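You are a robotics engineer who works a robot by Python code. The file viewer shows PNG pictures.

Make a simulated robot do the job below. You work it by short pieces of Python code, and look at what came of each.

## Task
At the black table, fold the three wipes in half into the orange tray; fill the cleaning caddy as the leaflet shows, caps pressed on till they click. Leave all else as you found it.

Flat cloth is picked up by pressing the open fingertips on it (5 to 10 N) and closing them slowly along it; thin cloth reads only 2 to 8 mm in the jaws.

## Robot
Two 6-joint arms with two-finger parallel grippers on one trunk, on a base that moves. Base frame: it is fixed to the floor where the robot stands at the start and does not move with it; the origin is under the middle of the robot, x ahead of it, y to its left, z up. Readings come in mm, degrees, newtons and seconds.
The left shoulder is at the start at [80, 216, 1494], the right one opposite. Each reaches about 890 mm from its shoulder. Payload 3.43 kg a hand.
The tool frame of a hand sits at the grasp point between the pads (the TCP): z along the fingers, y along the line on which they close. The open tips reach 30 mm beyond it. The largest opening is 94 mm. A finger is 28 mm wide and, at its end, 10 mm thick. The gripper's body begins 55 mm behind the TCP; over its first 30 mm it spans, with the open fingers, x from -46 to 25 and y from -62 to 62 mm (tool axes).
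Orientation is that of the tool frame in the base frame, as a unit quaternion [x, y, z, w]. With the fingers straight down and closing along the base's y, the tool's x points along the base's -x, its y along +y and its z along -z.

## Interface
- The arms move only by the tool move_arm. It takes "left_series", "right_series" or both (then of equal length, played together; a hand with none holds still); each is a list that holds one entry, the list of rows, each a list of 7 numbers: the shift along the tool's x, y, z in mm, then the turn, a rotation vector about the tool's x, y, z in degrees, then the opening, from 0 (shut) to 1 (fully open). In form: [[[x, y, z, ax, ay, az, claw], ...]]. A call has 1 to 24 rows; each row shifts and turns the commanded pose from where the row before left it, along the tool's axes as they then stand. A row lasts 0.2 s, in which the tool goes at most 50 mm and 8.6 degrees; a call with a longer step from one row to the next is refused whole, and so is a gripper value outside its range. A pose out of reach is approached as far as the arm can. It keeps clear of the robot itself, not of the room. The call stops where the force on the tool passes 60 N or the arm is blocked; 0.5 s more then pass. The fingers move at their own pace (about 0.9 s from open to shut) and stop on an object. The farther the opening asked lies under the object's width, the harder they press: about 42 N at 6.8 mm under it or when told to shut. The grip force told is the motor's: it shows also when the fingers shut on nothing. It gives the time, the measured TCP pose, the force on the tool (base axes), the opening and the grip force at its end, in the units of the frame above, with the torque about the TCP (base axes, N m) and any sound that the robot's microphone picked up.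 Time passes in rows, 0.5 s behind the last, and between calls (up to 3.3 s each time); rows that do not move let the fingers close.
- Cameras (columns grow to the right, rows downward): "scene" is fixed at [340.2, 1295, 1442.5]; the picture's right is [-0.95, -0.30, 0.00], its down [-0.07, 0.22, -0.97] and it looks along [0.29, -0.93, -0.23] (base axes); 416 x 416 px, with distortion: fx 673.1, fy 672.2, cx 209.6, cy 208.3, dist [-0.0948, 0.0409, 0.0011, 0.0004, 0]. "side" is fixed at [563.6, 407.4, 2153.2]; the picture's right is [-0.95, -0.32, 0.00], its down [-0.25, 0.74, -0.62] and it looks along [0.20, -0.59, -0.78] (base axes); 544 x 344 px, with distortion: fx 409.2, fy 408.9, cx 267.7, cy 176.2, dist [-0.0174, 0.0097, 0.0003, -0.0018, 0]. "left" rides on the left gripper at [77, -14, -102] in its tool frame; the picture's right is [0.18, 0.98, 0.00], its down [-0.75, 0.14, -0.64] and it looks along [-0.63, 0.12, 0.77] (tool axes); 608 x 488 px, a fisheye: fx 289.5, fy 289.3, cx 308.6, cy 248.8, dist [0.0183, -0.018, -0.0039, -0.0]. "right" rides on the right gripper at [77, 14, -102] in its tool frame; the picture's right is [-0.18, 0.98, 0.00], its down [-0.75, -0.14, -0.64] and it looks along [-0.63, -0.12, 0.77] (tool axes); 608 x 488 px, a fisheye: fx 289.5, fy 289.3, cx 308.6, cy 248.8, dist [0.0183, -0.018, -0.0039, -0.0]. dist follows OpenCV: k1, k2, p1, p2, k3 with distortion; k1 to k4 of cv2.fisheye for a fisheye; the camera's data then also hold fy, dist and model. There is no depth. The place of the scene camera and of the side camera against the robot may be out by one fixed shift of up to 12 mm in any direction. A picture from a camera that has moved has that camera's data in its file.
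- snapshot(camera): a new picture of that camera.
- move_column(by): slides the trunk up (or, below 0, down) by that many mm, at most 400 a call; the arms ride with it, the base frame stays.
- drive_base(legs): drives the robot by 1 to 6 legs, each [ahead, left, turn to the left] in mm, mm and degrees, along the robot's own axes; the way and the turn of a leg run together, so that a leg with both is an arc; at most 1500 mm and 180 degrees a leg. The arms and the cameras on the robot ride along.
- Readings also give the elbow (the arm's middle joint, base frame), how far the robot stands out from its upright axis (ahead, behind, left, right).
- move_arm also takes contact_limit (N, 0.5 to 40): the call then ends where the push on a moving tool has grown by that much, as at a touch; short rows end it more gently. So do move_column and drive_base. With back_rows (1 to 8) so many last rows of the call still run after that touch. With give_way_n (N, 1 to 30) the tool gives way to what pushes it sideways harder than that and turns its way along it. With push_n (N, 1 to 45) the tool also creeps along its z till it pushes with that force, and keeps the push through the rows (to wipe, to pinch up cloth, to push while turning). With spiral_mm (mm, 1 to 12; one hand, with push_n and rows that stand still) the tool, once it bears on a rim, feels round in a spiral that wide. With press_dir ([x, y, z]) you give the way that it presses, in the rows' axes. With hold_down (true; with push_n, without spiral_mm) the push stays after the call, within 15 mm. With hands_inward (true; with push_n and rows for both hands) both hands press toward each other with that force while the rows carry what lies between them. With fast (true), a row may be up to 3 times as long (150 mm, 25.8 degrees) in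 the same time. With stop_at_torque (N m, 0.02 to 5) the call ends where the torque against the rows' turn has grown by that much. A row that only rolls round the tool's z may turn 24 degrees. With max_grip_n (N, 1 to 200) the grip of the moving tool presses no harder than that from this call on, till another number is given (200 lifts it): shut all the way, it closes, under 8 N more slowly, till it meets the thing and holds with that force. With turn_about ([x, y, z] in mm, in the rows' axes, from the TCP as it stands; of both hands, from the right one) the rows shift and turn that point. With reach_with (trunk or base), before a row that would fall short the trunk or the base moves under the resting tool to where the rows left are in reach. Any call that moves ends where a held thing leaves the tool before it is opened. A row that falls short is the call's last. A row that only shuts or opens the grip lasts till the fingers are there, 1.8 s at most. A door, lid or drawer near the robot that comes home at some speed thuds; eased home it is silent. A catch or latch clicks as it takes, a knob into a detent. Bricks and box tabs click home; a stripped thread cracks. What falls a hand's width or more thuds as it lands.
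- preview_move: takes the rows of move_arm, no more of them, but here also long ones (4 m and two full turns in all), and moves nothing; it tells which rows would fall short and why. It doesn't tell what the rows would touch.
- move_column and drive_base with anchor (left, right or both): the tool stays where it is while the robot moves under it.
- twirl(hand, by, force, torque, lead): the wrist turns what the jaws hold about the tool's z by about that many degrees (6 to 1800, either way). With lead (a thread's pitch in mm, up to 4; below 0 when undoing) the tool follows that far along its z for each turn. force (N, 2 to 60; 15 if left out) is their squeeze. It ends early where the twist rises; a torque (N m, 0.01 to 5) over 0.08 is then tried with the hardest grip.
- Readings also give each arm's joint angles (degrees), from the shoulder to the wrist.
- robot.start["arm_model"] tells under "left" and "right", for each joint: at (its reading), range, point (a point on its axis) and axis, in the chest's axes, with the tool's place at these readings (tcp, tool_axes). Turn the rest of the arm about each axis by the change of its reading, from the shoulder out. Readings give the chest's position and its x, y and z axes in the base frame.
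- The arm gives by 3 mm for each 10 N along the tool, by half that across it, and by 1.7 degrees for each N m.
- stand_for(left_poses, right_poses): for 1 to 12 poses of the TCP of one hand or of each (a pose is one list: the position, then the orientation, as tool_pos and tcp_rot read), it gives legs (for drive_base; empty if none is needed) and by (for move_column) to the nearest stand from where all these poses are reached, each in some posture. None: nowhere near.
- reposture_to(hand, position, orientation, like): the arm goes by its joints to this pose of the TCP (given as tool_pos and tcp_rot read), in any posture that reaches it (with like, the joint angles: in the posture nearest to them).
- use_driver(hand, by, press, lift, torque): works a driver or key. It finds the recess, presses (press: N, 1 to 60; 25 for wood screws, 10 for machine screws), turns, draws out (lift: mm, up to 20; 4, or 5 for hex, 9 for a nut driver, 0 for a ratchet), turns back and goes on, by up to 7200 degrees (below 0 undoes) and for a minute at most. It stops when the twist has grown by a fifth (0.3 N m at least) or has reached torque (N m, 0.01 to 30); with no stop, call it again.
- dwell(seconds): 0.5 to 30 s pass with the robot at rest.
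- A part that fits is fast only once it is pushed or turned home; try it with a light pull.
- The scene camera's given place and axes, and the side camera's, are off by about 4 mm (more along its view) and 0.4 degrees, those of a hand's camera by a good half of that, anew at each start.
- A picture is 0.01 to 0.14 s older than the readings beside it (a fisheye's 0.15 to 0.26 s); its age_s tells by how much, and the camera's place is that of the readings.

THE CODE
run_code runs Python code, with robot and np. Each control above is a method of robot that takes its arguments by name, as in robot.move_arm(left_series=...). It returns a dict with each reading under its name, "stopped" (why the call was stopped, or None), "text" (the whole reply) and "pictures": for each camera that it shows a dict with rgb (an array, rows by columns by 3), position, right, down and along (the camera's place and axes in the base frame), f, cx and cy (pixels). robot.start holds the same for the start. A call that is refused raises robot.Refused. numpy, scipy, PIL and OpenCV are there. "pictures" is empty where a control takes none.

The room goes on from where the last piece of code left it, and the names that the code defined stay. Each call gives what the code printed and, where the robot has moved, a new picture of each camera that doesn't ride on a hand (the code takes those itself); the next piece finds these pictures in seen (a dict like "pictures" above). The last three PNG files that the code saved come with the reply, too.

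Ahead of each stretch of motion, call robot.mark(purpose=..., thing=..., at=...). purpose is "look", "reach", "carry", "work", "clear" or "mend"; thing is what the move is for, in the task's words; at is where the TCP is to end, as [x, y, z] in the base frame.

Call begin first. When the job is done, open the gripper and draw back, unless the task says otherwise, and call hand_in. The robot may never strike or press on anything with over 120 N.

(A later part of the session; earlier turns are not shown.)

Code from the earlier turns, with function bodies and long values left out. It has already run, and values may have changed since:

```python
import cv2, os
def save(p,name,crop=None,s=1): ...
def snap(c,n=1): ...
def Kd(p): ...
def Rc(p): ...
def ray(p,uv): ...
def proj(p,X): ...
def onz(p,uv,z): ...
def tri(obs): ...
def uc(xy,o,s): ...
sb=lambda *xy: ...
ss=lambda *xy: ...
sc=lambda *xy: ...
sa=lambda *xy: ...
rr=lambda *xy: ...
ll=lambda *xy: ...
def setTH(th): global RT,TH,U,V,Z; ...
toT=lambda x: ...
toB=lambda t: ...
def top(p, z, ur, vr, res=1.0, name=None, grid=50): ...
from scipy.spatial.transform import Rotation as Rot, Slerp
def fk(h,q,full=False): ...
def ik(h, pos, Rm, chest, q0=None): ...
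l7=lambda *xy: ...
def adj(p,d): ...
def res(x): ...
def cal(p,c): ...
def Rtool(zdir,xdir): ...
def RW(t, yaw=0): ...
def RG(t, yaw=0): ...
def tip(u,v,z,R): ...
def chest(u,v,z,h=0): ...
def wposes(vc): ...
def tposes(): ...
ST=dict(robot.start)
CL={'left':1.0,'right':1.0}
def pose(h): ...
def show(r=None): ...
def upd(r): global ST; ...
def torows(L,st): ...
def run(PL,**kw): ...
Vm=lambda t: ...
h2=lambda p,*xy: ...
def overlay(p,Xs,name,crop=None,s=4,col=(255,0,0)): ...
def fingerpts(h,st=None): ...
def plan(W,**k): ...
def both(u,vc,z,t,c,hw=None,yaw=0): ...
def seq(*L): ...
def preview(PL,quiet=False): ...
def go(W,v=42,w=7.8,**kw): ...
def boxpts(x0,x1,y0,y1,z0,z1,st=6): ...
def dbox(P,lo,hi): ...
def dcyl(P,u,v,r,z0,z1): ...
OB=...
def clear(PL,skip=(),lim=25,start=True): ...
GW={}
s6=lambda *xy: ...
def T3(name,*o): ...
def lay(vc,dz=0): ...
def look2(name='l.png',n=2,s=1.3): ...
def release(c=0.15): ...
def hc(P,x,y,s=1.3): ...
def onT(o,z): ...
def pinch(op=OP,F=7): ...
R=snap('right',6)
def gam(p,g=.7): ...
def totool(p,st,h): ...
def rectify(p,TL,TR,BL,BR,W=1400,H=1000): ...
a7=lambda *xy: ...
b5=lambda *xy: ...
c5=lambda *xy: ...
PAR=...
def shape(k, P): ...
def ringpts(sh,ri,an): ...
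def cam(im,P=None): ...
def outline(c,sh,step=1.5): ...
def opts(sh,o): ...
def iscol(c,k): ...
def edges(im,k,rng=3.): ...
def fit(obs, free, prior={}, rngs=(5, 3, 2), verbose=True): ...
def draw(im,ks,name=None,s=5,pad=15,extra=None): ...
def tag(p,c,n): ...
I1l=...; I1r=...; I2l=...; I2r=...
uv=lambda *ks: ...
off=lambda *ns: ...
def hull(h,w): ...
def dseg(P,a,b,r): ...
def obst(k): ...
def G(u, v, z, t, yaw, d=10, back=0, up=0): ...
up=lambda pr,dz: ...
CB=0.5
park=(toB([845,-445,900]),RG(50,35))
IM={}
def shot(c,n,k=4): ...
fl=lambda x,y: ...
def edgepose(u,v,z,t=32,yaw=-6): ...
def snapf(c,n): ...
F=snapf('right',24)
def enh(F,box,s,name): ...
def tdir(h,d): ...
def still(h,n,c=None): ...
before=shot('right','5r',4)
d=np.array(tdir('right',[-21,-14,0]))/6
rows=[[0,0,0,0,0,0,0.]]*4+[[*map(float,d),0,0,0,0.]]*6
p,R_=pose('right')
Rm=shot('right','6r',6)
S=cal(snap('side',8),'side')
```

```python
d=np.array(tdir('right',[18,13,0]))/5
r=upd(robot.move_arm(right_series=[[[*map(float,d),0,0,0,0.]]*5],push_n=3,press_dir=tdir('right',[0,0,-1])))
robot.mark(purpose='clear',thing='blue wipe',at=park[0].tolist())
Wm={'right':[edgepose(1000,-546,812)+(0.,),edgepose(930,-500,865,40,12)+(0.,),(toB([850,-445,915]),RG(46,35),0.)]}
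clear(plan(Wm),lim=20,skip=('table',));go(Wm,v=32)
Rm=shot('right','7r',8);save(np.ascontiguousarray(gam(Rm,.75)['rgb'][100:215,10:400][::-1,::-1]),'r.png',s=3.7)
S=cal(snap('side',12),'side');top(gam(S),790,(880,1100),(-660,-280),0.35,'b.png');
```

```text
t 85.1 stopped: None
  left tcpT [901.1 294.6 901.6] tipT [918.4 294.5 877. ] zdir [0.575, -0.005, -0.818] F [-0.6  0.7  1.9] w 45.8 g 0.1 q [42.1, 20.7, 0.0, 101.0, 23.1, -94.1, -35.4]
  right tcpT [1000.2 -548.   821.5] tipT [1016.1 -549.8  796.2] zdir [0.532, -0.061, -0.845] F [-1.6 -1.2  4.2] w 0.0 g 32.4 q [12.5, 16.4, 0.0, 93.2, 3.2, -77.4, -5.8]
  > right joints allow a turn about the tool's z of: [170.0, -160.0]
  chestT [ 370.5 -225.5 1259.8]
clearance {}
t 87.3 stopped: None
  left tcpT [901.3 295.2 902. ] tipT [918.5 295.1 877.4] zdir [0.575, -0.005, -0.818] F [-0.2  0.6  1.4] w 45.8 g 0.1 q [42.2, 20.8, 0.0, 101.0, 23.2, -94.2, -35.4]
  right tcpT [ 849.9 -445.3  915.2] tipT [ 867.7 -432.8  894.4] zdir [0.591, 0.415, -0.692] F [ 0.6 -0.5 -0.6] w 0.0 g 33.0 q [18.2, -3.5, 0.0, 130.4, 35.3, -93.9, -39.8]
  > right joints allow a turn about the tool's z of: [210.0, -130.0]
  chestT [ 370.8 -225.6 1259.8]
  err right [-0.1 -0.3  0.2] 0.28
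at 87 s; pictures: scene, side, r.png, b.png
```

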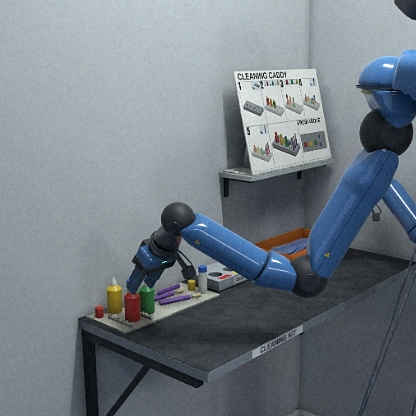

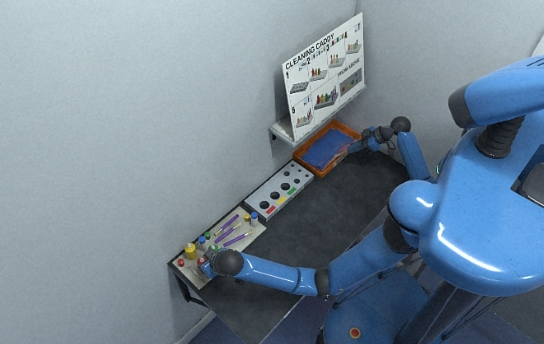

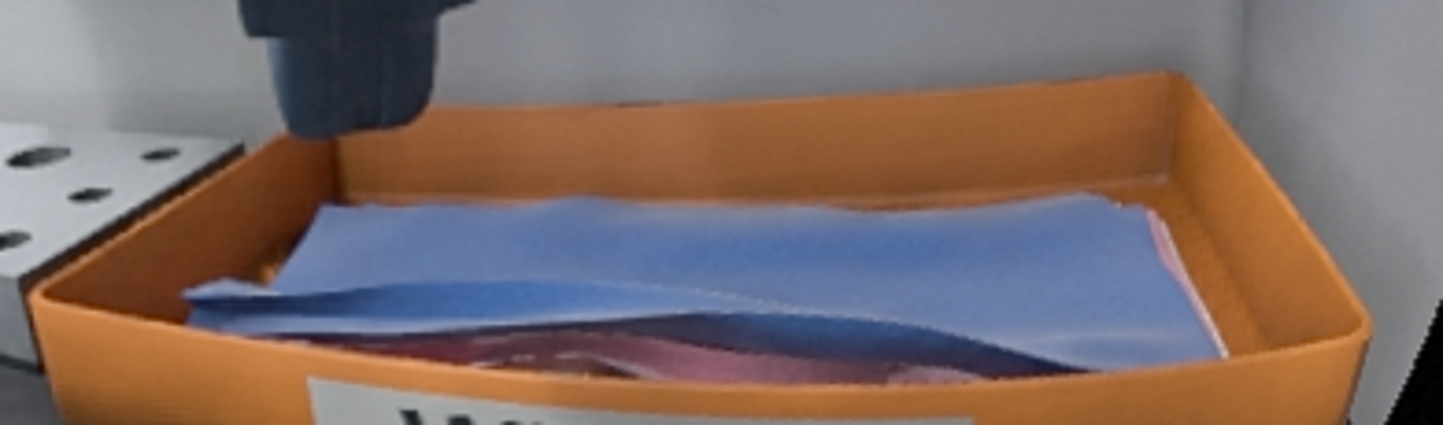

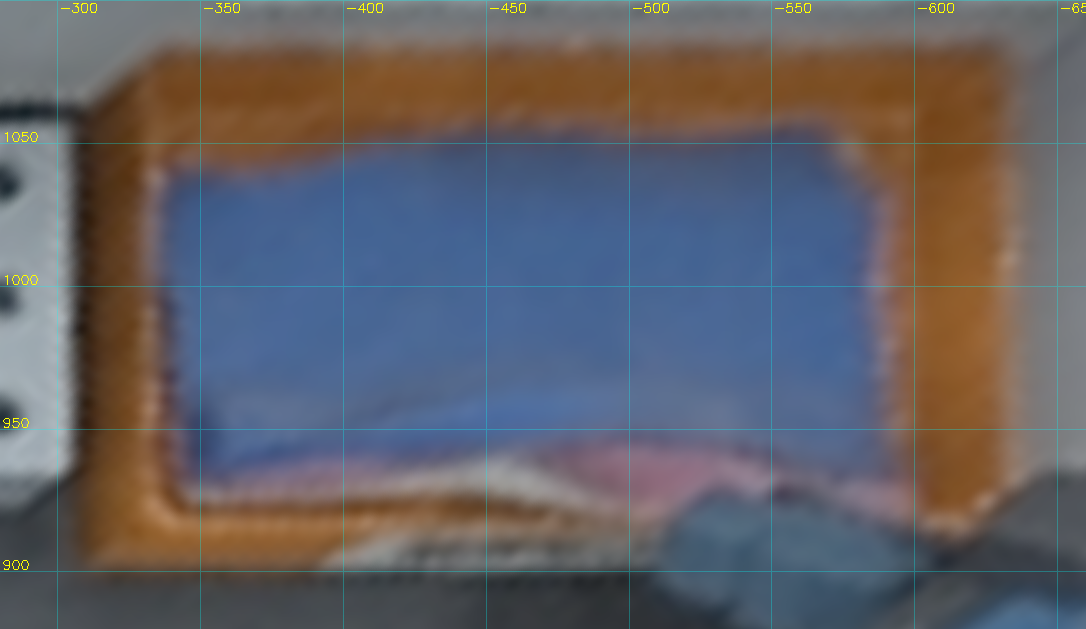

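```python
shot('left','3l',6)
C={h:[f'{h}.{i}' for i in range(6)] for h in('left','right')}
PR={**{k:(0,1.5) for h in C for k in C[h][:3]},**{k:(0,.2) for h in C for k in C[h][3:]}}
PR.update({k:(0,2.5) for k in off('1l','1r','2l','2r')});PR.update({'2l.o2':(0,.5),'2r.o2':(0,.5),'1l.o2':(0,.5),'1r.o2':(0,.5),'zm':(783.5,1.5)})
obsA=[(I1l,['botR','botG','botY','capR','capG','stk2']),(I2l,['botR','botG','botY','capR','stk2']),(I1r,['capG','capY','stk1','hR','hY','brA','brB','brC']),(I2r,['capY','stk1','hR','brA']),
 (IM['3l'],['botR','botG','botY','capR','capY','stk1','brA','brB','brC'])]
free=uv('botR','botG','botY','capR','capG','capY','stk1','stk2','hR','hY','brA','brB','brC')+['brA.yaw','brB.yaw','brC.yaw','zm','zc','bR','bH','bH2','cR','cH','sR','sH0','sH','hR','pR','pL']+off('1l','1r','2l','2r')+C['left']+C['right']
draw(IM['3l'],obsA[-1][1],'a.png')
fit(obsA,free,PR,rngs=(5,3,2))
draw(IM['3l'],obsA[-1][1],'b.png');
```

```text
crop 0 74 s 3
1l:botR(n82,0.22) 1l:botG(n80,0.19) 1l:botY(n70,0.33) 1l:capR(n44,0.18) 1l:capG(n41,0.23) 1l:stk2(n44,0.09) 2l:botR(n136,0.25) 2l:botG(n129,0.38) 2l:botY(n53,0.25) 2l:capR(n62,0.17) 2l:stk2(n55,0.04) 1r:capG(n45,0.17) 1r:capY(n45,0.16) 1r:stk1(n46,0.12) 1r:hR(n51,0.07) 1r:hY(n46,0.07) 1r:brA(n106,0.09) 1r:brB(n103,0.13) 1r:brC(n97,0.12) 2r:capY(n64,0.16) 2r:stk1(n68,0.09) 2r:hR(n59,0.07) 2r:brA(n145,0.16) 3l:botR(n141,0.30) 3l:botG(n141,0.19) 3l:botY(n65,0.21) 3l:capR(n49,0.16) 3l:capY(n55,0.15) 3l:stk1(n51,0.09) 3l:brA(n143,0.26) 3l:brB(n129,0.15) 3l:brC(n88,0.24)
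{'botR.u': 947.95, 'botR.v': 294.01, 'botG.u': 956.32, 'botG.v': 235.63, 'botY.u': 1022.12, 'botY.v': 288.21, 'capR.u': 1022.62, 'capR.v': 337.38, 'capG.u': 1036.72, 'capG.v': 198.41, 'capY.u': 985.0, 'capY.v': 41.77, 'stk1.u': 945.55, 'stk1.v': 38.85, 'stk2.u': 1009.82, 'stk2.v': 240.21, 'hR.u': 970.63, 'hR.v': -40.99, 'hY.u': 970.48, 'hY.v': -102.89, 'brA.u': 963.65, 'brA.v': 183.65, 'brB.u': 997.37, 'brB.v': 195.77, 'brC.u': 1021.67, 'brC.v': 54.36, 'brA.yaw': -106.38, 'brB.yaw': -94.51, 'brC.yaw': 89.88, 'zm': 784.7, 'zc': 811.71, 'bR': 18.48, 'bH': 61.66, 'bH2': 71.14, 'cR': 10.15, 'cH': 25.12, 'sR': 11.71, 'sH0': 61.95, 'sH': 75.54, 'hR': 19.8, 'pR': 6.5, 'pL': 86.72, '1l.o0': -0.83, '1l.o1': 1.27, '1l.o2': 0.11, '1r.o0': -2.62, '1r.o1': 1.38, '1r.o2': -0.01, '2l.o0': 1.12, '2l.o1': -0.87, '2l.o2': 0.04, '2r.o0': 0.78, '2r.o1': -1.46, '2r.o2': -0.03, 'left.0': 0.26, 'left.1': -1.19, 'left.2': -0.07, 'left.3': -0.11, 'left.4': -0.19, 'left.5': 0.12, 'right.0': -0.65, 'right.1': -0.14, 'right.2': 0.39, 'right.3': -0.11, 'right.4': 0.27, 'right.5': -0.11}
crop 0 76 s 3
at 87 s; pictures: a.png, b.png
```

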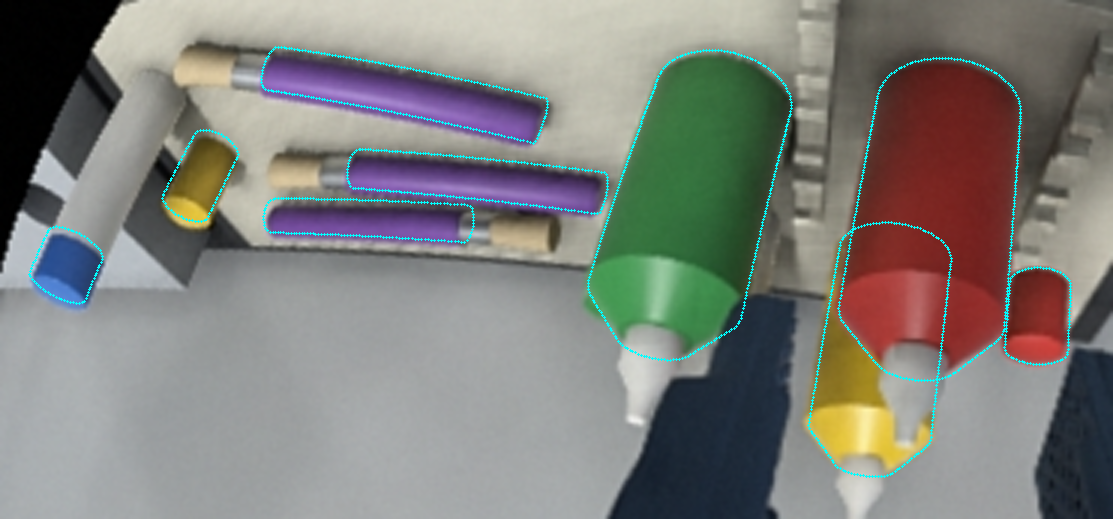

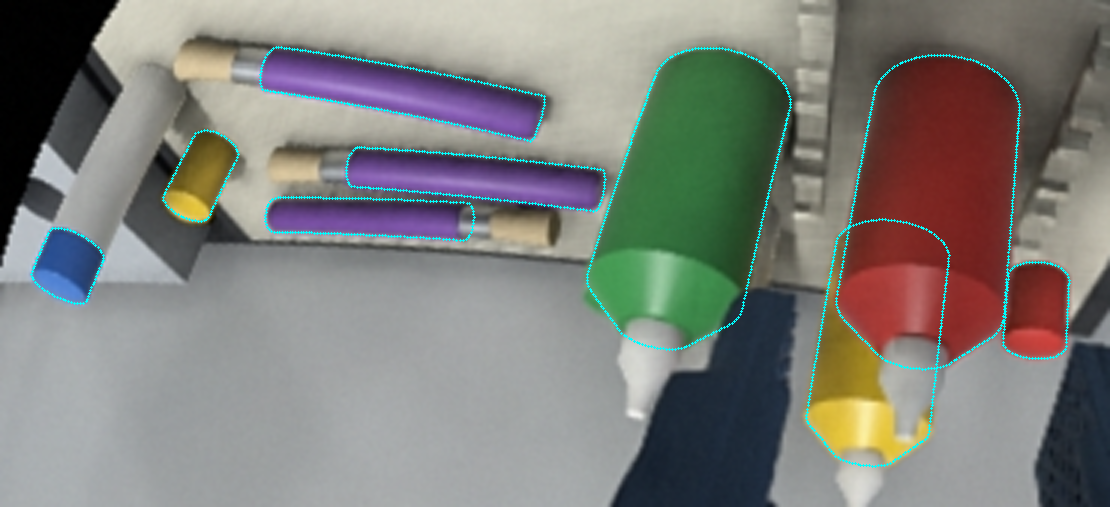

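```python
OB['caddy']=lambda P:dbox(P,(922,-294,770),(1046,0,812));OB['mat']=lambda P:dbox(P,(906,14,770),(1059,357,784.7));OB['table']=lambda P:dbox(P,(628,-630,750),(1070,372,780.5))
def grip(h,c=0.):
    r=upd(robot.move_arm(**{h+'_series':[[[0,0,0,0,0,0,c]]]}));CL[h]=c;return r
ZB=835
g=G(PAR['botR.u'],PAR['botR.v'],ZB,35,0)
Wg={'left':[G(PAR['botR.u'],PAR['botR.v'],ZB,35,0,back=35)+(CB,),g+(CB,)]}
clear(plan(Wg,v=22),lim=10)
robot.mark(purpose='reach',thing='red bottle',at=g[0].tolist())
go(Wg,v=22)
shot('left','8l',3)
grip('left');GW['left']=37
shot('left','9l',4)
draw(IM['8l'],['botR','botG','botY','capR'],'a.png');draw(IM['9l'],['botR','botG','botY','capR'],'b.png');
```

```text
clearance {('left', 'botR'): (5.2, 2.7), ('left', 'botG'): (5.4, 4.0)}
t 88.5 stopped: None
  left tcpT [937.1 293.8 851.2] tipT [954.3 293.7 826.6] zdir [0.574, -0.001, -0.819] F [-0.2 -0.5  2.6] w 45.8 g 0.0 q [39.1, 21.8, 0.0, 89.7, 21.6, -83.5, -36.4]
  right tcpT [ 850.4 -445.4  914.9] tipT [ 868.1 -432.9  894.1] zdir [0.589, 0.415, -0.693] F [ 0.7 -1.  -0.7] w 0.0 g 32.6 q [18.2, -3.4, 0.0, 130.3, 35.3, -94.0, -39.7]
  > left joints allow a turn about the tool's z of: [130.0, -200.0]
  chestT [ 371.  -225.7 1259.8]
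  err left [ 0.6 -0.3 -0.2] 0.14
t 89.6 stopped: None
  left tcpT [936.5 293.7 850.8] tipT [953.8 293.8 826.3] zdir [0.576, 0.003, -0.818] F [-0.6  0.3  2.1] w 36.3 g 41.4 q [39.0, 21.7, 0.0, 89.8, 21.4, -83.4, -36.2]
  right tcpT [ 850.3 -445.4  914.9] tipT [ 868.  -433.   894.1] zdir [0.589, 0.415, -0.693] F [ 0.7 -0.9 -0.7] w 0.0 g 33.0 q [18.2, -3.4, 0.0, 130.3, 35.3, -94.0, -39.7]
  > left joints allow a turn about the tool's z of: [130.0, -200.0]
  chestT [ 370.8 -225.7 1259.8]
crop 143 94 s 5
crop 143 95 s 5
at 90 s; pictures: scene, side, a.png, b.png
```

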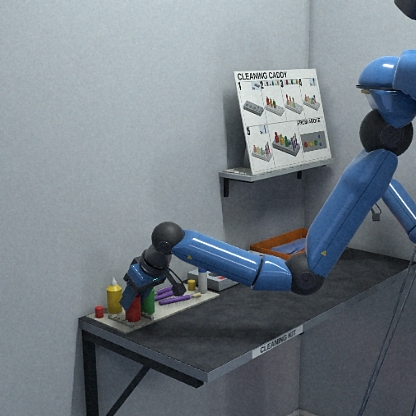

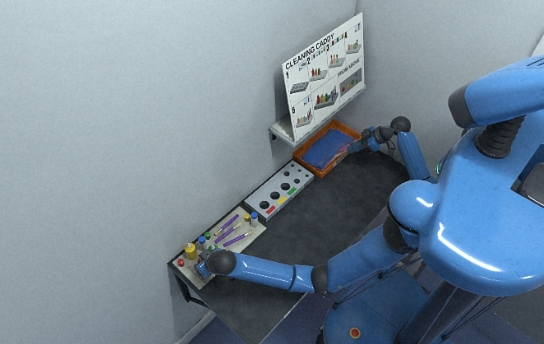

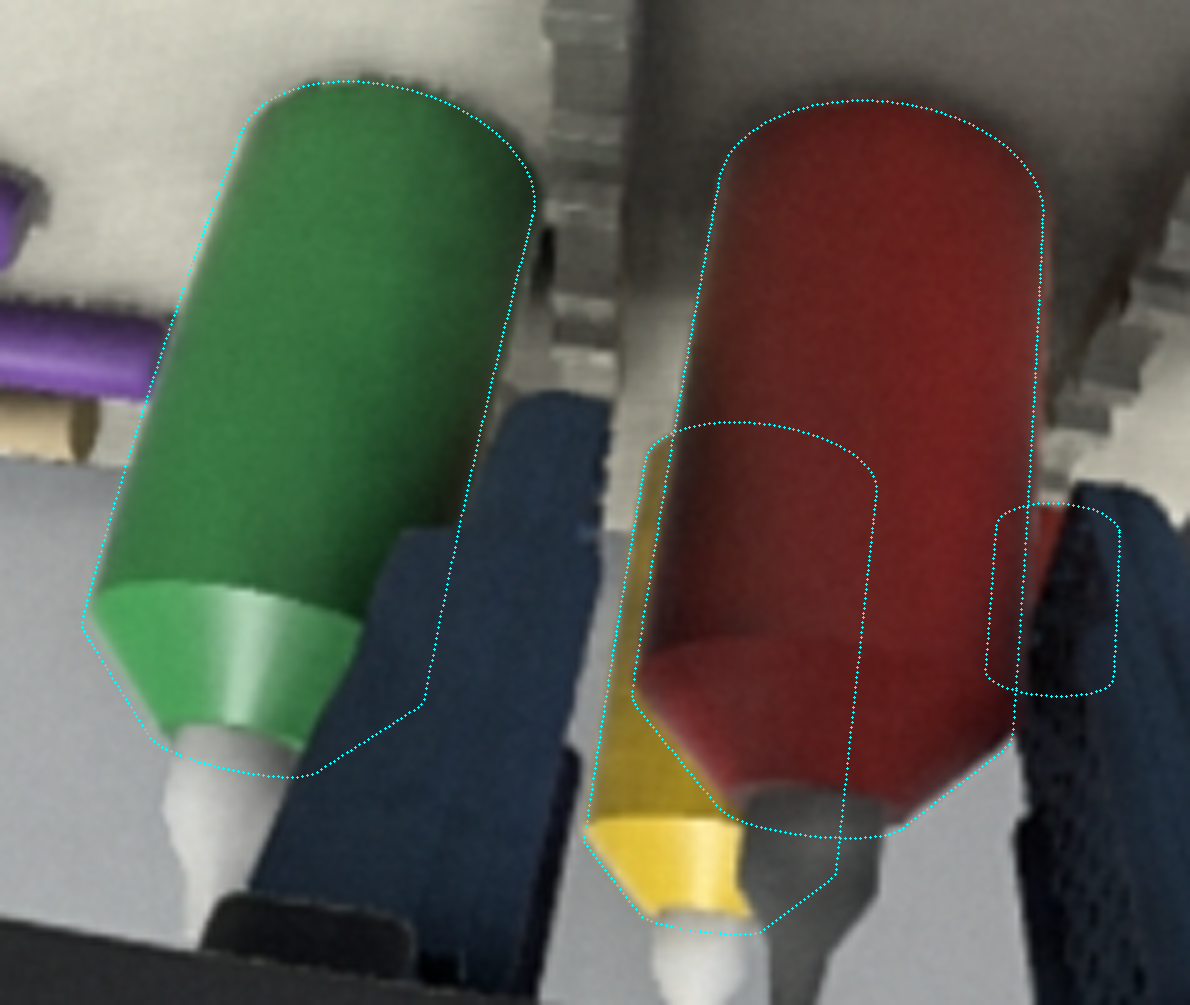

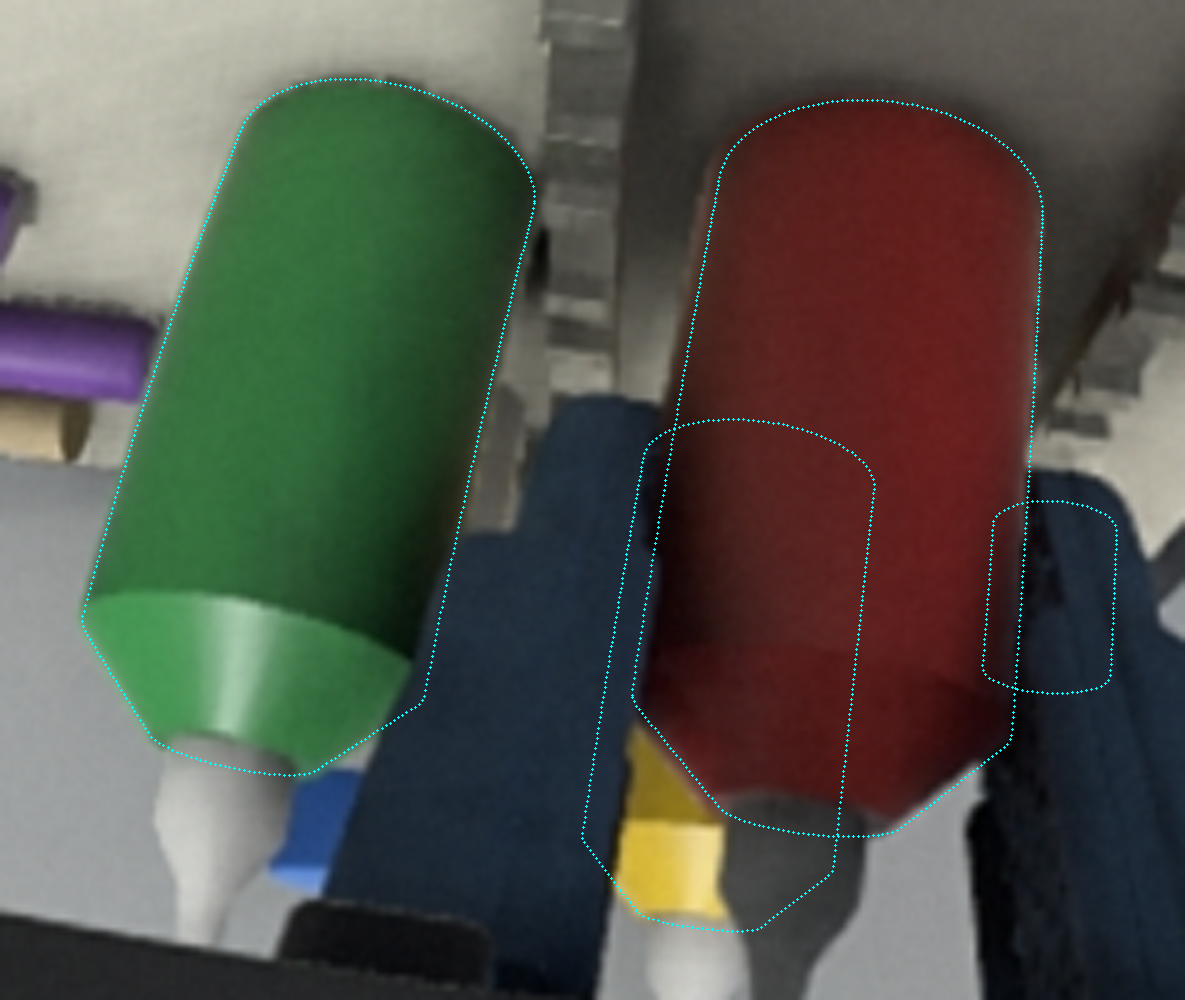

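```python
HELD={}
_hull=hull
def hull(h,w):
    P=_hull(h,w);return np.vstack([P,HELD[h]['pts']]) if h in HELD else P
def take(h,k,r,L):
    b,ax,_,_=shape(k,PAR);p,R=pose(h);bt=R.T@(toB(b)-p);at=R.T@toB(ax);bt=bt-np.array([0,1,0])*(bt[1]-at[1]*0)*0
    e1=np.cross(at,[0,1,0]);e1/=np.linalg.norm(e1);e2=np.cross(at,e1);a=np.linspace(0,2*np.pi,20,endpoint=False)
    pts=np.vstack([bt+z*at+r*(np.cos(a)[:,None]*e1+np.sin(a)[:,None]*e2) for z in np.linspace(0,L,int(L/5)+1)])
    HELD[h]=dict(k=k,b=bt,ax=at,pts=pts,ob=OB.pop(k));print('in hand: base',bt,'axis',np.round(at,3))
def drop(h):
    H=HELD.pop(h);OB[H['k']]=obst(H['k']);GW[h]=0
def at_(h,u,v,z,R):  # pose that puts the held thing's base at (u,v,z)
    return toB([u,v,z])-R@HELD[h]['b'],R
def sync(h,k=None):  # write the held thing's present pose into PAR
    H=HELD[h];k=k or H['k'];p,R=pose(h);b=toT(p+R@H['b']);a=toT(R@H['ax'])
    PAR.update({k+'.u':b[0],k+'.v':b[1],k+'.dz':b[2]-PAR['zm'],k+'.a':np.degrees(a[0]/a[2]),k+'.b':np.degrees(a[1]/a[2])})
def unsync(h,k=None):
    H=HELD[h];b,ax,_,_=shape(k or H['k'],PAR);p,R=pose(h);H['b']=R.T@(toB(b)-p);H['ax']=R.T@toB(ax);print('in hand: base',H['b'],'axis',np.round(H['ax'],3).tolist())
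take('left','botR',18.3,64)
R0=RG(35,0);hu,hv=PAR['hR.u'],PAR['hR.v']
Wc={'left':[at_('left',945,294,803,R0)+(0.,),at_('left',905,280,822,R0)+(0.,),at_('left',890,200,832,R0)+(0.,),at_('left',893,45,834,R0)+(0.,),at_('left',925,-25,832,R0)+(0.,),at_('left',hu,hv,824,R0)+(0.,)]}
clear(plan(Wc),lim=20,skip=('mat','table'))
robot.mark(purpose='carry',thing='red bottle',at=at_('left',hu,hv,783,R0)[0].tolist())
go(Wc)
```

```text
in hand: base [28.7  0.3 60.6] axis [-0.6 -0.  -0.8]
clearance {('left', 'botG'): (8.7, 0.0), ('left', 'rests'): (6.7, 0.0), ('left', 'stk1'): (19.4, 8.7), ('left', 'caddy'): (12.0, 12.0)}
t 93.1 stopped: None
  left tcpT [959.5 -40.9 890.2] tipT [976.6 -40.8 865.6] zdir [0.571, 0.003, -0.821] F [-0.5  1.3  1.4] w 36.3 g 41.8 q [-5.0, 11.7, 0.0, 112.1, -2.8, -89.1, 3.5]
  right tcpT [ 850.2 -445.2  914.8] tipT [ 867.9 -432.7  894. ] zdir [0.589, 0.415, -0.693] F [ 0.3 -0.5  0.1] w 0.0 g 32.7 q [18.2, -3.5, 0.0, 130.4, 35.2, -93.9, -39.7]
  > left joints allow a turn about the tool's z of: [170.0, -160.0]
  chestT [ 370.9 -225.8 1259.8]
  err left [0.1 0.3 0.1] 0.36
at 93 s; pictures: scene, side
```

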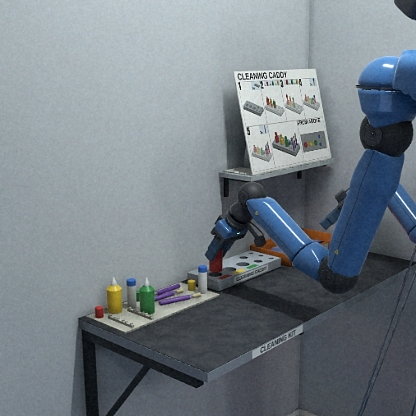

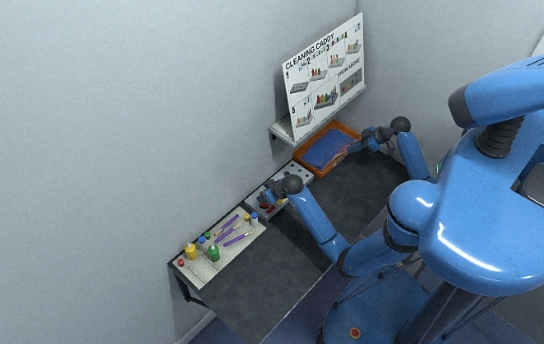

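```python
shot('left','10l',6);shot('right','10r',6);sync('left')
draw(IM['10l'],['botR','hR','hY','hG','hT1','hT2','stk1','capY'],'a.png');draw(IM['10r'],['botR','hR','hY','hG','hT1','hT2','hB1','hB2','hB3'],'b.png',s=7);
```

```text
crop 36 68 s 2
crop 332 134 s 7
at 93 s; pictures: a.png, b.png
```

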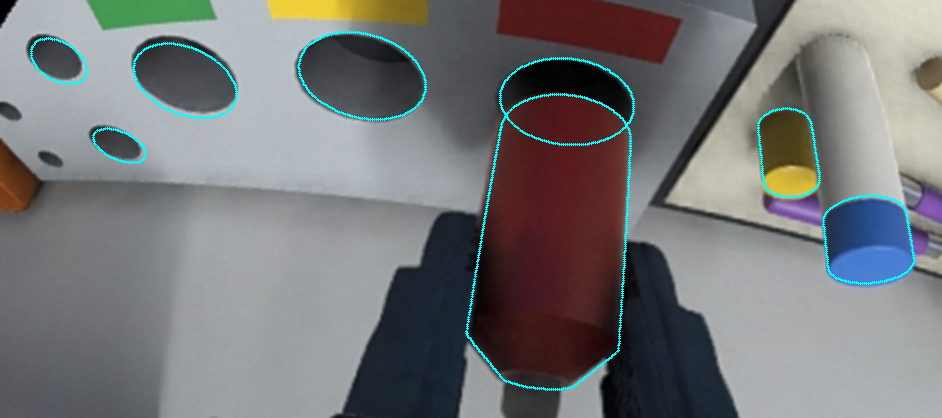

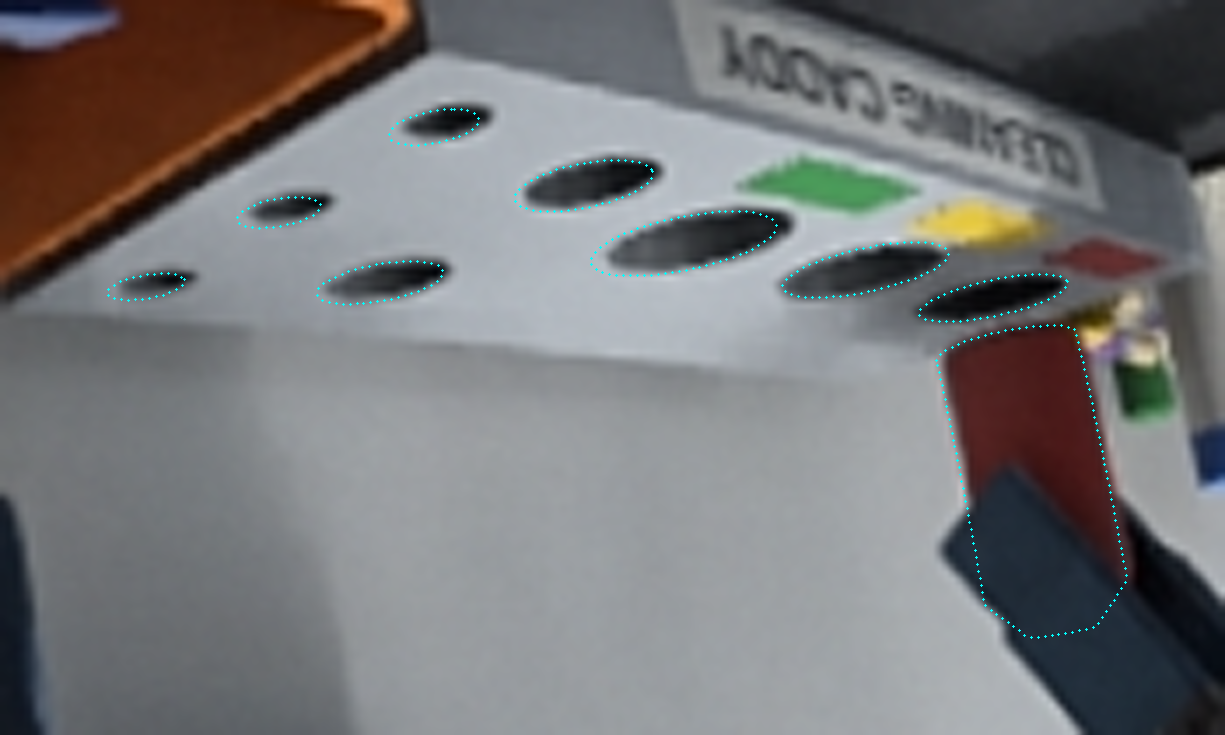

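```python
def clone(k,k2,**kw):
    for s in('.u','.v','.dz','.a','.b','.yaw','.el'):
        if k+s in PAR: PAR[k2+s]=PAR[k+s]
    for s,v in kw.items():PAR[k2+'.'+s]=v
clone('botR','botR0',u=947.95,v=294.01,dz=0.,a=0.,b=0.)
for k in['botG','botY','capR','capG','capY','stk1','stk2','brA','brB','brC']:clone(k,k+'0')
obsA=[(im,[k if k[0]=='h' else k+'0' for k in ks]) for im,ks in obsA]
HO=['hR','hY','hG','hT1','hT2','hB1','hB2','hB3']
obsA+=[(IM['10l'],['hR','hY','hG','hT1','hT2','hB2','hB3','stk10','capY0']),(IM['10r'],HO)]
O0=[k+'0' for k in['botR','botG','botY','capR','capG','capY','stk1','stk2','brA','brB','brC']]
freeA=uv(*O0,*HO)+['brA0.yaw','brB0.yaw','brC0.yaw','zm','zc','bR','bH','bH2','cR','cH','sR','sH0','sH','hR','tR','kR','pR','pL']+off('1l','1r','2l','2r','10r')+C['left']+C['right']
PR.update({k:(0,1.) for k in off('10r')})
fit(obsA+[(IM['10l'],['botR']),(IM['10r'],['botR'])],freeA+uv('botR')+['botR.dz','botR.a','botR.b'],{**PR,'botR.a':(0,.5),'botR.b':(0,.5),'botR.dz':(PAR['botR.dz'],.5)},rngs=(4,2.5,2))
draw(IM['10l'],['botR','hR','hY','hG'],'a.png');draw(IM['10r'],['botR']+HO,'b.png',s=7);
```

```text
1l:botR0(n82,0.24) 1l:botG0(n79,0.19) 1l:botY0(n67,0.39) 1l:capR0(n44,0.20) 1l:capG0(n40,0.21) 1l:stk20(n43,0.11) 2l:botR0(n137,0.25) 2l:botG0(n130,0.41) 2l:botY0(n54,0.30) 2l:capR0(n61,0.18) 2l:stk20(n55,0.07) 1r:capG0(n45,0.16) 1r:capY0(n43,0.19) 1r:stk10(n45,0.12) 1r:hR(n52,0.12) 1r:hY(n46,0.09) 1r:brA0(n106,0.11) 1r:brB0(n103,0.13) 1r:brC0(n98,0.12) 2r:capY0(n64,0.16) 2r:stk10(n68,0.10) 2r:hR(n60,0.10) 2r:brA0(n143,0.16) 3l:botR0(n141,0.30) 3l:botG0(n141,0.17) 3l:botY0(n65,0.21) 3l:capR0(n49,0.24) 3l:capY0(n55,0.15) 3l:stk10(n51,0.10) 3l:brA0(n143,0.27) 3l:brB0(n129,0.15) 3l:brC0(n87,0.26) 10l:hY(n91,0.09) 10l:hG(n96,0.09) 10l:hT1(n52,0.08) 10l:hT2(n45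,0.06) 10l:hB2(n23,0.07) 10l:hB3(n21,0.08) 10l:stk10(n99,0.15) 10l:capY0(n84,0.30) 10r:hR(n21,0.18) 10r:hY(n32,0.12) 10r:hG(n40,0.19) 10r:hT1(n30,0.14) 10r:hT2(n27,0.20) 10r:hB1(n19,0.13) 10r:hB2(n18,0.12) 10r:hB3(n16,0.12) 10l:botR(n120,0.31) 10r:botR(n45,0.17)
{'botR0.u': 947.74, 'botR0.v': 294.44, 'botG0.u': 956.3, 'botG0.v': 236.07, 'botY0.u': 1022.06, 'botY0.v': 288.79, 'capR0.u': 1022.08, 'capR0.v': 337.95, 'capG0.u': 1036.79, 'capG0.v': 199.05, 'capY0.u': 985.58, 'capY0.v': 42.0, 'stk10.u': 945.81, 'stk10.v': 39.47, 'stk20.u': 1009.33, 'stk20.v': 241.01, 'brA0.u': 963.74, 'brA0.v': 184.1, 'brB0.u': 997.52, 'brB0.v': 196.18, 'brC0.u': 1022.33, 'brC0.v': 54.68, 'hR.u': 971.55, 'hR.v': -41.32, 'hY.u': 971.39, 'hY.v': -103.58, 'hG.u': 971.53, 'hG.v': -165.62, 'hT1.u': 955.66, 'hT1.v': -218.68, 'hT2.u': 1011.81, 'hT2.v': -218.73, 'hB1.u': 943.66, 'hB1.v': -268.92, 'hB2.u': 983.7, 'hB2.v': -268.65, 'hB3.u': 1023.82, 'hB3.v': -268.69, 'brA0.yaw': -106.19, 'brB0.yaw': -94.31, 'brC0.yaw': 90.06, 'zm': 784.99, 'zc': 811.99, 'bR': 18.48, 'bH': 61.57, 'bH2': 70.84, 'cR': 10.07, 'cH': 25.38, 'sR': 11.71, 'sH0': 62.15, 'sH': 75.92, 'hR': 20.03, 'tR': 12.8, 'kR': 7.18, 'pR': 6.51, 'pL': 86.72, '1l.o0': -1.39, '1l.o1': 1.28, '1l.o2': 0.04, '1r.o0': -2.21, '1r.o1': 2.03, '1r.o2': 0.3, '2l.o0': 0.55, '2l.o1': -0.93, '2l.o2': 0.11, '2r.o0': 1.56, '2r.o1': -1.54, '2r.o2': -0.26, '10r.o0': 0.17, '10r.o1': -0.43, '10r.o2': -0.48, 'left.0': 0.51, 'left.1': -1.17, 'left.2': -0.22, 'left.3': -0.15, 'left.4': -0.1, 'left.5': 0.01, 'right.0': -1.43, 'right.1': -0.8, 'right.2': -0.4, 'right.3': -0.31, 'right.4': 0.33, 'right.5': -0.06, 'botR.u': 969.79, 'botR.v': -40.97, 'botR.dz': 39.02, 'botR.a': -0.74, 'botR.b': 0.24}
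crop 86 69 s 5
crop 333 133 s 7
at 93 s; pictures: a.png, b.png
```

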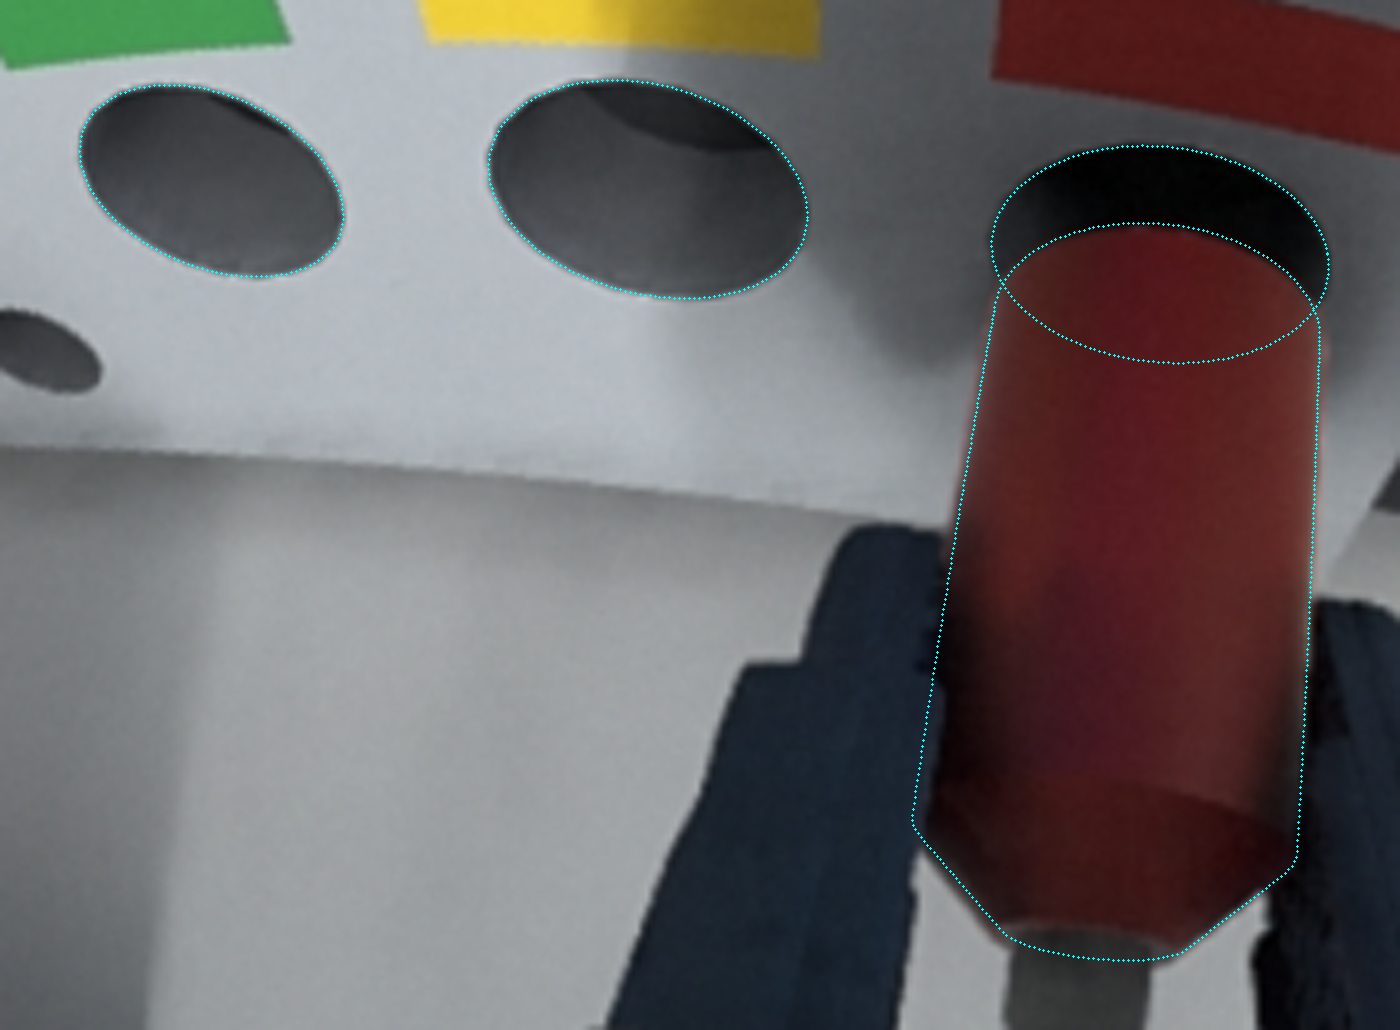

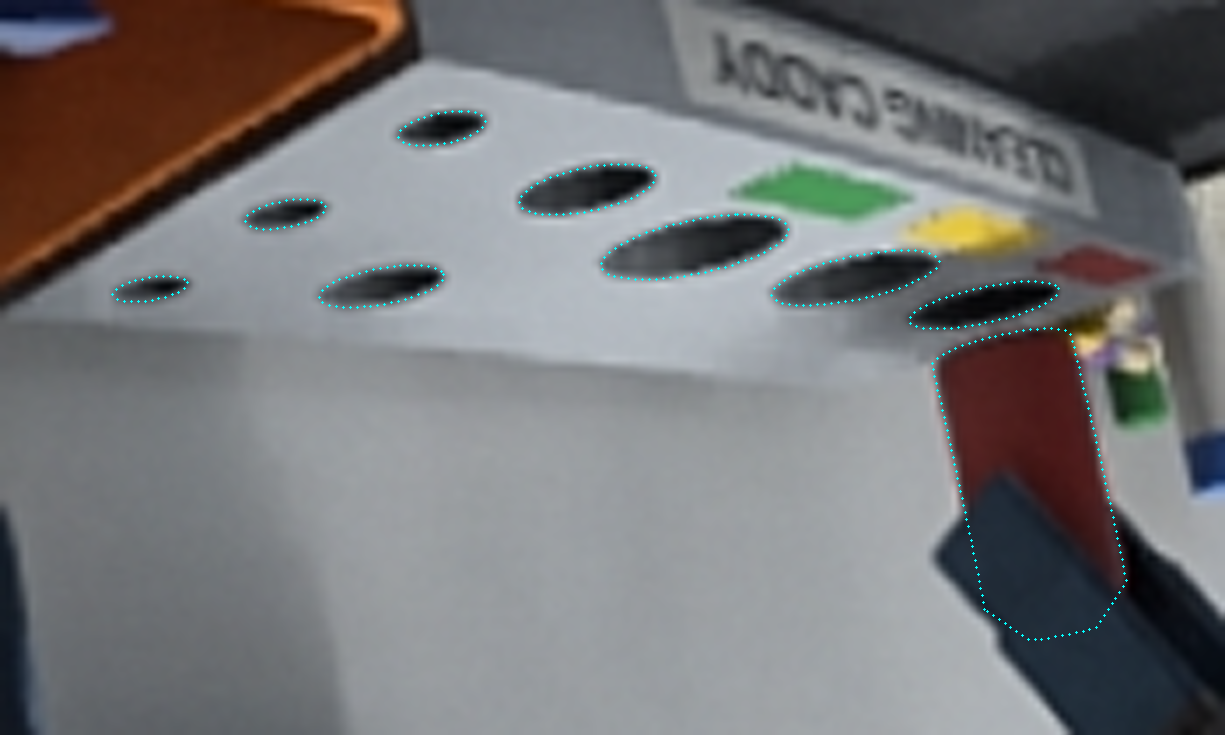

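```python
PAR.update({'botR.u':970.1,'botR.v':-40.9,'botR.a':-.3,'botR.b':.1});unsync('left')
for k in['botG','botY','capR','capG','capY','stk1','stk2','brA','brB','brC']:clone(k+'0',k)
def base(h): p,R=pose(h);return toT(p+R@HELD[h]['b'])
def insert(h,u,v,z0,z1,lim=8,R=None,step=5):
    R=pose(h)[1] if R is None else R;n=int(np.ceil((z0-z1)/step))
    PL={h:[at_(h,u,v,z,R)+(CL[h],) for z in np.linspace(z0,z1,n+1)]}
    assert preview(PL,True)
    r=run(PL,contact_limit=lim);print('base',base(h));return r
insert('left',PAR['hR.u'],PAR['hR.v'],818,781)
```

```text
in hand: base [29.1 -0.3 60.4] axis [-0.567, 0.007, -0.824]
t 95.4 stopped: None
  left tcpT [961.1 -41.1 850.1] tipT [978.4 -40.9 825.6] zdir [0.576, 0.004, -0.817] F [0.5 2.  6.2] w 36.3 g 42.0 q [-5.0, 9.2, 0.0, 107.4, -3.0, -81.5, 4.0]
  right tcpT [ 849.8 -445.   915.2] tipT [ 867.6 -432.6  894.4] zdir [0.592, 0.414, -0.692] F [-0.1 -1.   0.4] w 0.0 g 33.1 q [18.2, -3.5, 0.0, 130.3, 35.2, -93.9, -39.7]
  > left joints allow a turn about the tool's z of: [170.0, -160.0]
  chestT [ 370.1 -225.7 1260. ]
  err left [0.2 0.3 2.9] 0.36
base [972.1 -41.  784. ]
at 95 s; pictures: scene, side
```

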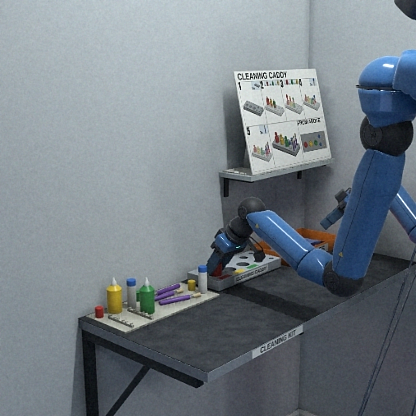

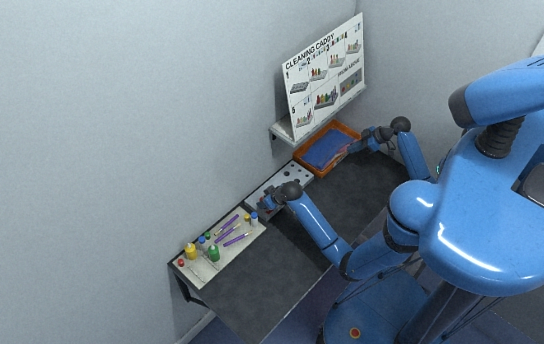

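```python
def backoff(h,d,dz=0): p,R=pose(h);return p-d*R[:,2]+[0,0,dz],R
sync('left');PAR.update({'botR.u':PAR['hR.u'],'botR.v':PAR['hR.v'],'botR.dz':-1.,'botR.a':0.,'botR.b':0.});drop('left')
def reach(k,z,t,yaw,c,d=10,first=(40,72),via=(),pre=(65,30)):
    u,v=PAR[k+'.u'],PAR[k+'.v'];c0=CL['left']
    return {'left':[backoff('left',first[0],2)+(c0,),backoff('left',first[1],8)+(c0,)]+[x+(c,) for x in via]+[G(u,v,z,t,yaw,d,back=b)+(c,) for b in pre]+[G(u,v,z,t,yaw,d)+(c,)]}
CL['left']=CB
Wg=reach('botG',ZB,35,0,CB,via=[(toB([905,40,922]),R0),(toB([900,180,918]),R0)]);PL=plan(Wg);clear(PL,lim=15);ok=preview(PL);CL['left']=0
if ok:
    robot.mark(purpose='clear',thing='red bottle',at=Wg['left'][1][0].tolist())
    grip('left',CB)
    robot.mark(purpose='reach',thing='green bottle',at=Wg['left'][-1][0].tolist())
    go(Wg)
    grip('left');GW['left']=37
```

```text
clearance {('left', 'caddy'): (5.3, 0.0), ('left', 'botR'): (4.8, 0.0), ('left', 'botG'): (5.2, 11.0)}
12 rows; every row is in reach
t 96.5 stopped: None
  left tcpT [961.4 -41.1 849.7] tipT [978.6 -41.  825.2] zdir [0.576, 0.004, -0.817] F [0.4 0.8 1.5] w 47.3 g 0.0 q [-5.0, 9.2, 0.0, 107.5, -3.0, -81.6, 4.0]
  right tcpT [ 850.3 -445.1  914.8] tipT [ 868.  -432.7  894. ] zdir [0.589, 0.415, -0.693] F [-0.1 -0.4  1.2] w 0.0 g 32.7 q [18.2, -3.5, 0.0, 130.4, 35.2, -93.9, -39.7]
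  > left joints allow a turn about the tool's z of: [170.0, -160.0]
  chestT [ 371.  -225.7 1259.8]
t 99.4 stopped: None
  left tcpT [944.2 236.2 848.7] tipT [961.3 236.2 824.1] zdir [0.571, -0.001, -0.821] F [-1.8  0.1  1.5] w 47.3 g 0.0 q [32.7, 17.5, 0.0, 95.8, 18.3, -83.5, -30.4]
  right tcpT [ 850.2 -444.9  914.8] tipT [ 867.9 -432.5  894. ] zdir [0.589, 0.415, -0.693] F [0.3 0.  0.5] w 0.0 g 33.4 q [18.2, -3.5, 0.0, 130.4, 35.2, -93.9, -39.7]
  > left joints allow a turn about the tool's z of: [140.0, -200.0]
  chestT [ 370.9 -225.6 1259.8]
  err left [-0.7  0.2 -2.7] 0.24
t 100.8 stopped: None
  left tcpT [944.4 236.  848.2] tipT [961.5 236.  823.6] zdir [0.571, -0.001, -0.821] F [-1.5 -0.   2. ] w 36.3 g 42.3 q [32.7, 17.5, 0.0, 95.7, 18.3, -83.4, -30.4]
  right tcpT [ 850.2 -445.2  914.8] tipT [ 867.9 -432.7  894. ] zdir [0.589, 0.415, -0.693] F [0.3 0.  0.6] w 0.0 g 32.4 q [18.2, -3.5, 0.0, 130.4, 35.2, -93.9, -39.7]
  > left joints allow a turn about the tool's z of: [140.0, -200.0]
  chestT [ 370.8 -225.8 1259.8]
at 101 s; pictures: scene, side
```

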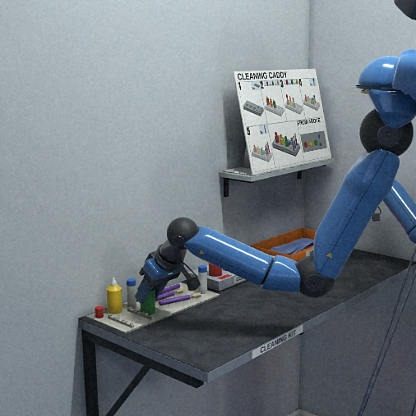

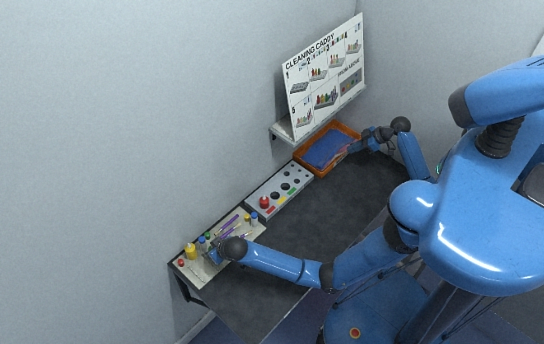

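```python
CMD={}
def run(PL,**kw):
    n=len(next(iter(PL.values())));k=int(np.ceil(n/24));b=np.linspace(0,n,k+1).round().astype(int)
    for i in range(k):
        r=robot.move_arm(**{h+'_series':[torows(PL[h][b[i]:b[i+1]],CMD.pop(h,None) or pose(h))] for h in PL},**kw)
        upd(r)
        for h in PL:
            CL[h]=PL[h][b[i+1]-1][2]
            if not r['stopped'] and 'push_n' not in kw and ('contact_limit' in kw or i<k-1): CMD[h]=PL[h][b[i+1]-1][:2]
        if r['stopped']: break
    for h in PL:
        p,R=pose(h);print('  err',h,toT(p-PL[h][-1][0]),round(np.degrees(Rot.from_matrix(R.T@PL[h][-1][1]).magnitude()),2))
    return r
def show(r=None,hs=('left',)):
    r=r or ST
    print('t',r['t'],'stopped:',r['stopped'])
    for h in hs:
        p,R=pose(h);print(' ',h,'tcpT',toT(p),'zdir',np.round(toT(R[:,2]),3).tolist(),'F',toT(r[h+'_force']),'w',r[h+'_grip_width'],'g',r[h+'_gripper_force'],'q',r[h+'_joint angles'])
    for l in r['text'].split('\n'):
        if not any(l.startswith(k) for k in['t:','left_','right_','trunk travel','robot x','stands out','chest','left joints allow','right joints allow']): print('  >',l)
shot('left','11l',3)
take('left','botG',18.3,64);HELD['left']['b'][1]=-0.2
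hu,hv=PAR['hG.u'],PAR['hG.v']
Wc={'left':[at_('left',954,235,805,R0)+(0.,),at_('left',912,200,825,R0)+(0.,),at_('left',892,60,834,R0)+(0.,),at_('left',897,-60,834,R0)+(0.,),at_('left',930,-148,832,R0)+(0.,),at_('left',hu,hv,824,R0)+(0.,)]}
clear(plan(Wc),lim=20,skip=('mat','table'))
robot.mark(purpose='carry',thing='green bottle',at=at_('left',hu,hv,784,R0)[0].tolist())
go(Wc)
```

```text
in hand: base [26.3  0.  58.7] axis [-0.6  0.  -0.8]
clearance {('left', 'rests'): (-2.4, 0.0), ('left', 'caddy'): (11.9, 13.0)}
t 103.9 stopped: None
  left tcpT [ 960.9 -165.2  888.1] zdir [0.574, -0.001, -0.819] F [-0.9  1.2  1.9] w 36.3 g 42.3 q [-21.9, 15.6, 0.0, 106.0, -12.2, -88.5, 18.4]
  err left [1.6 0.3 0.9] 0.14
at 104 s; pictures: scene, side
```

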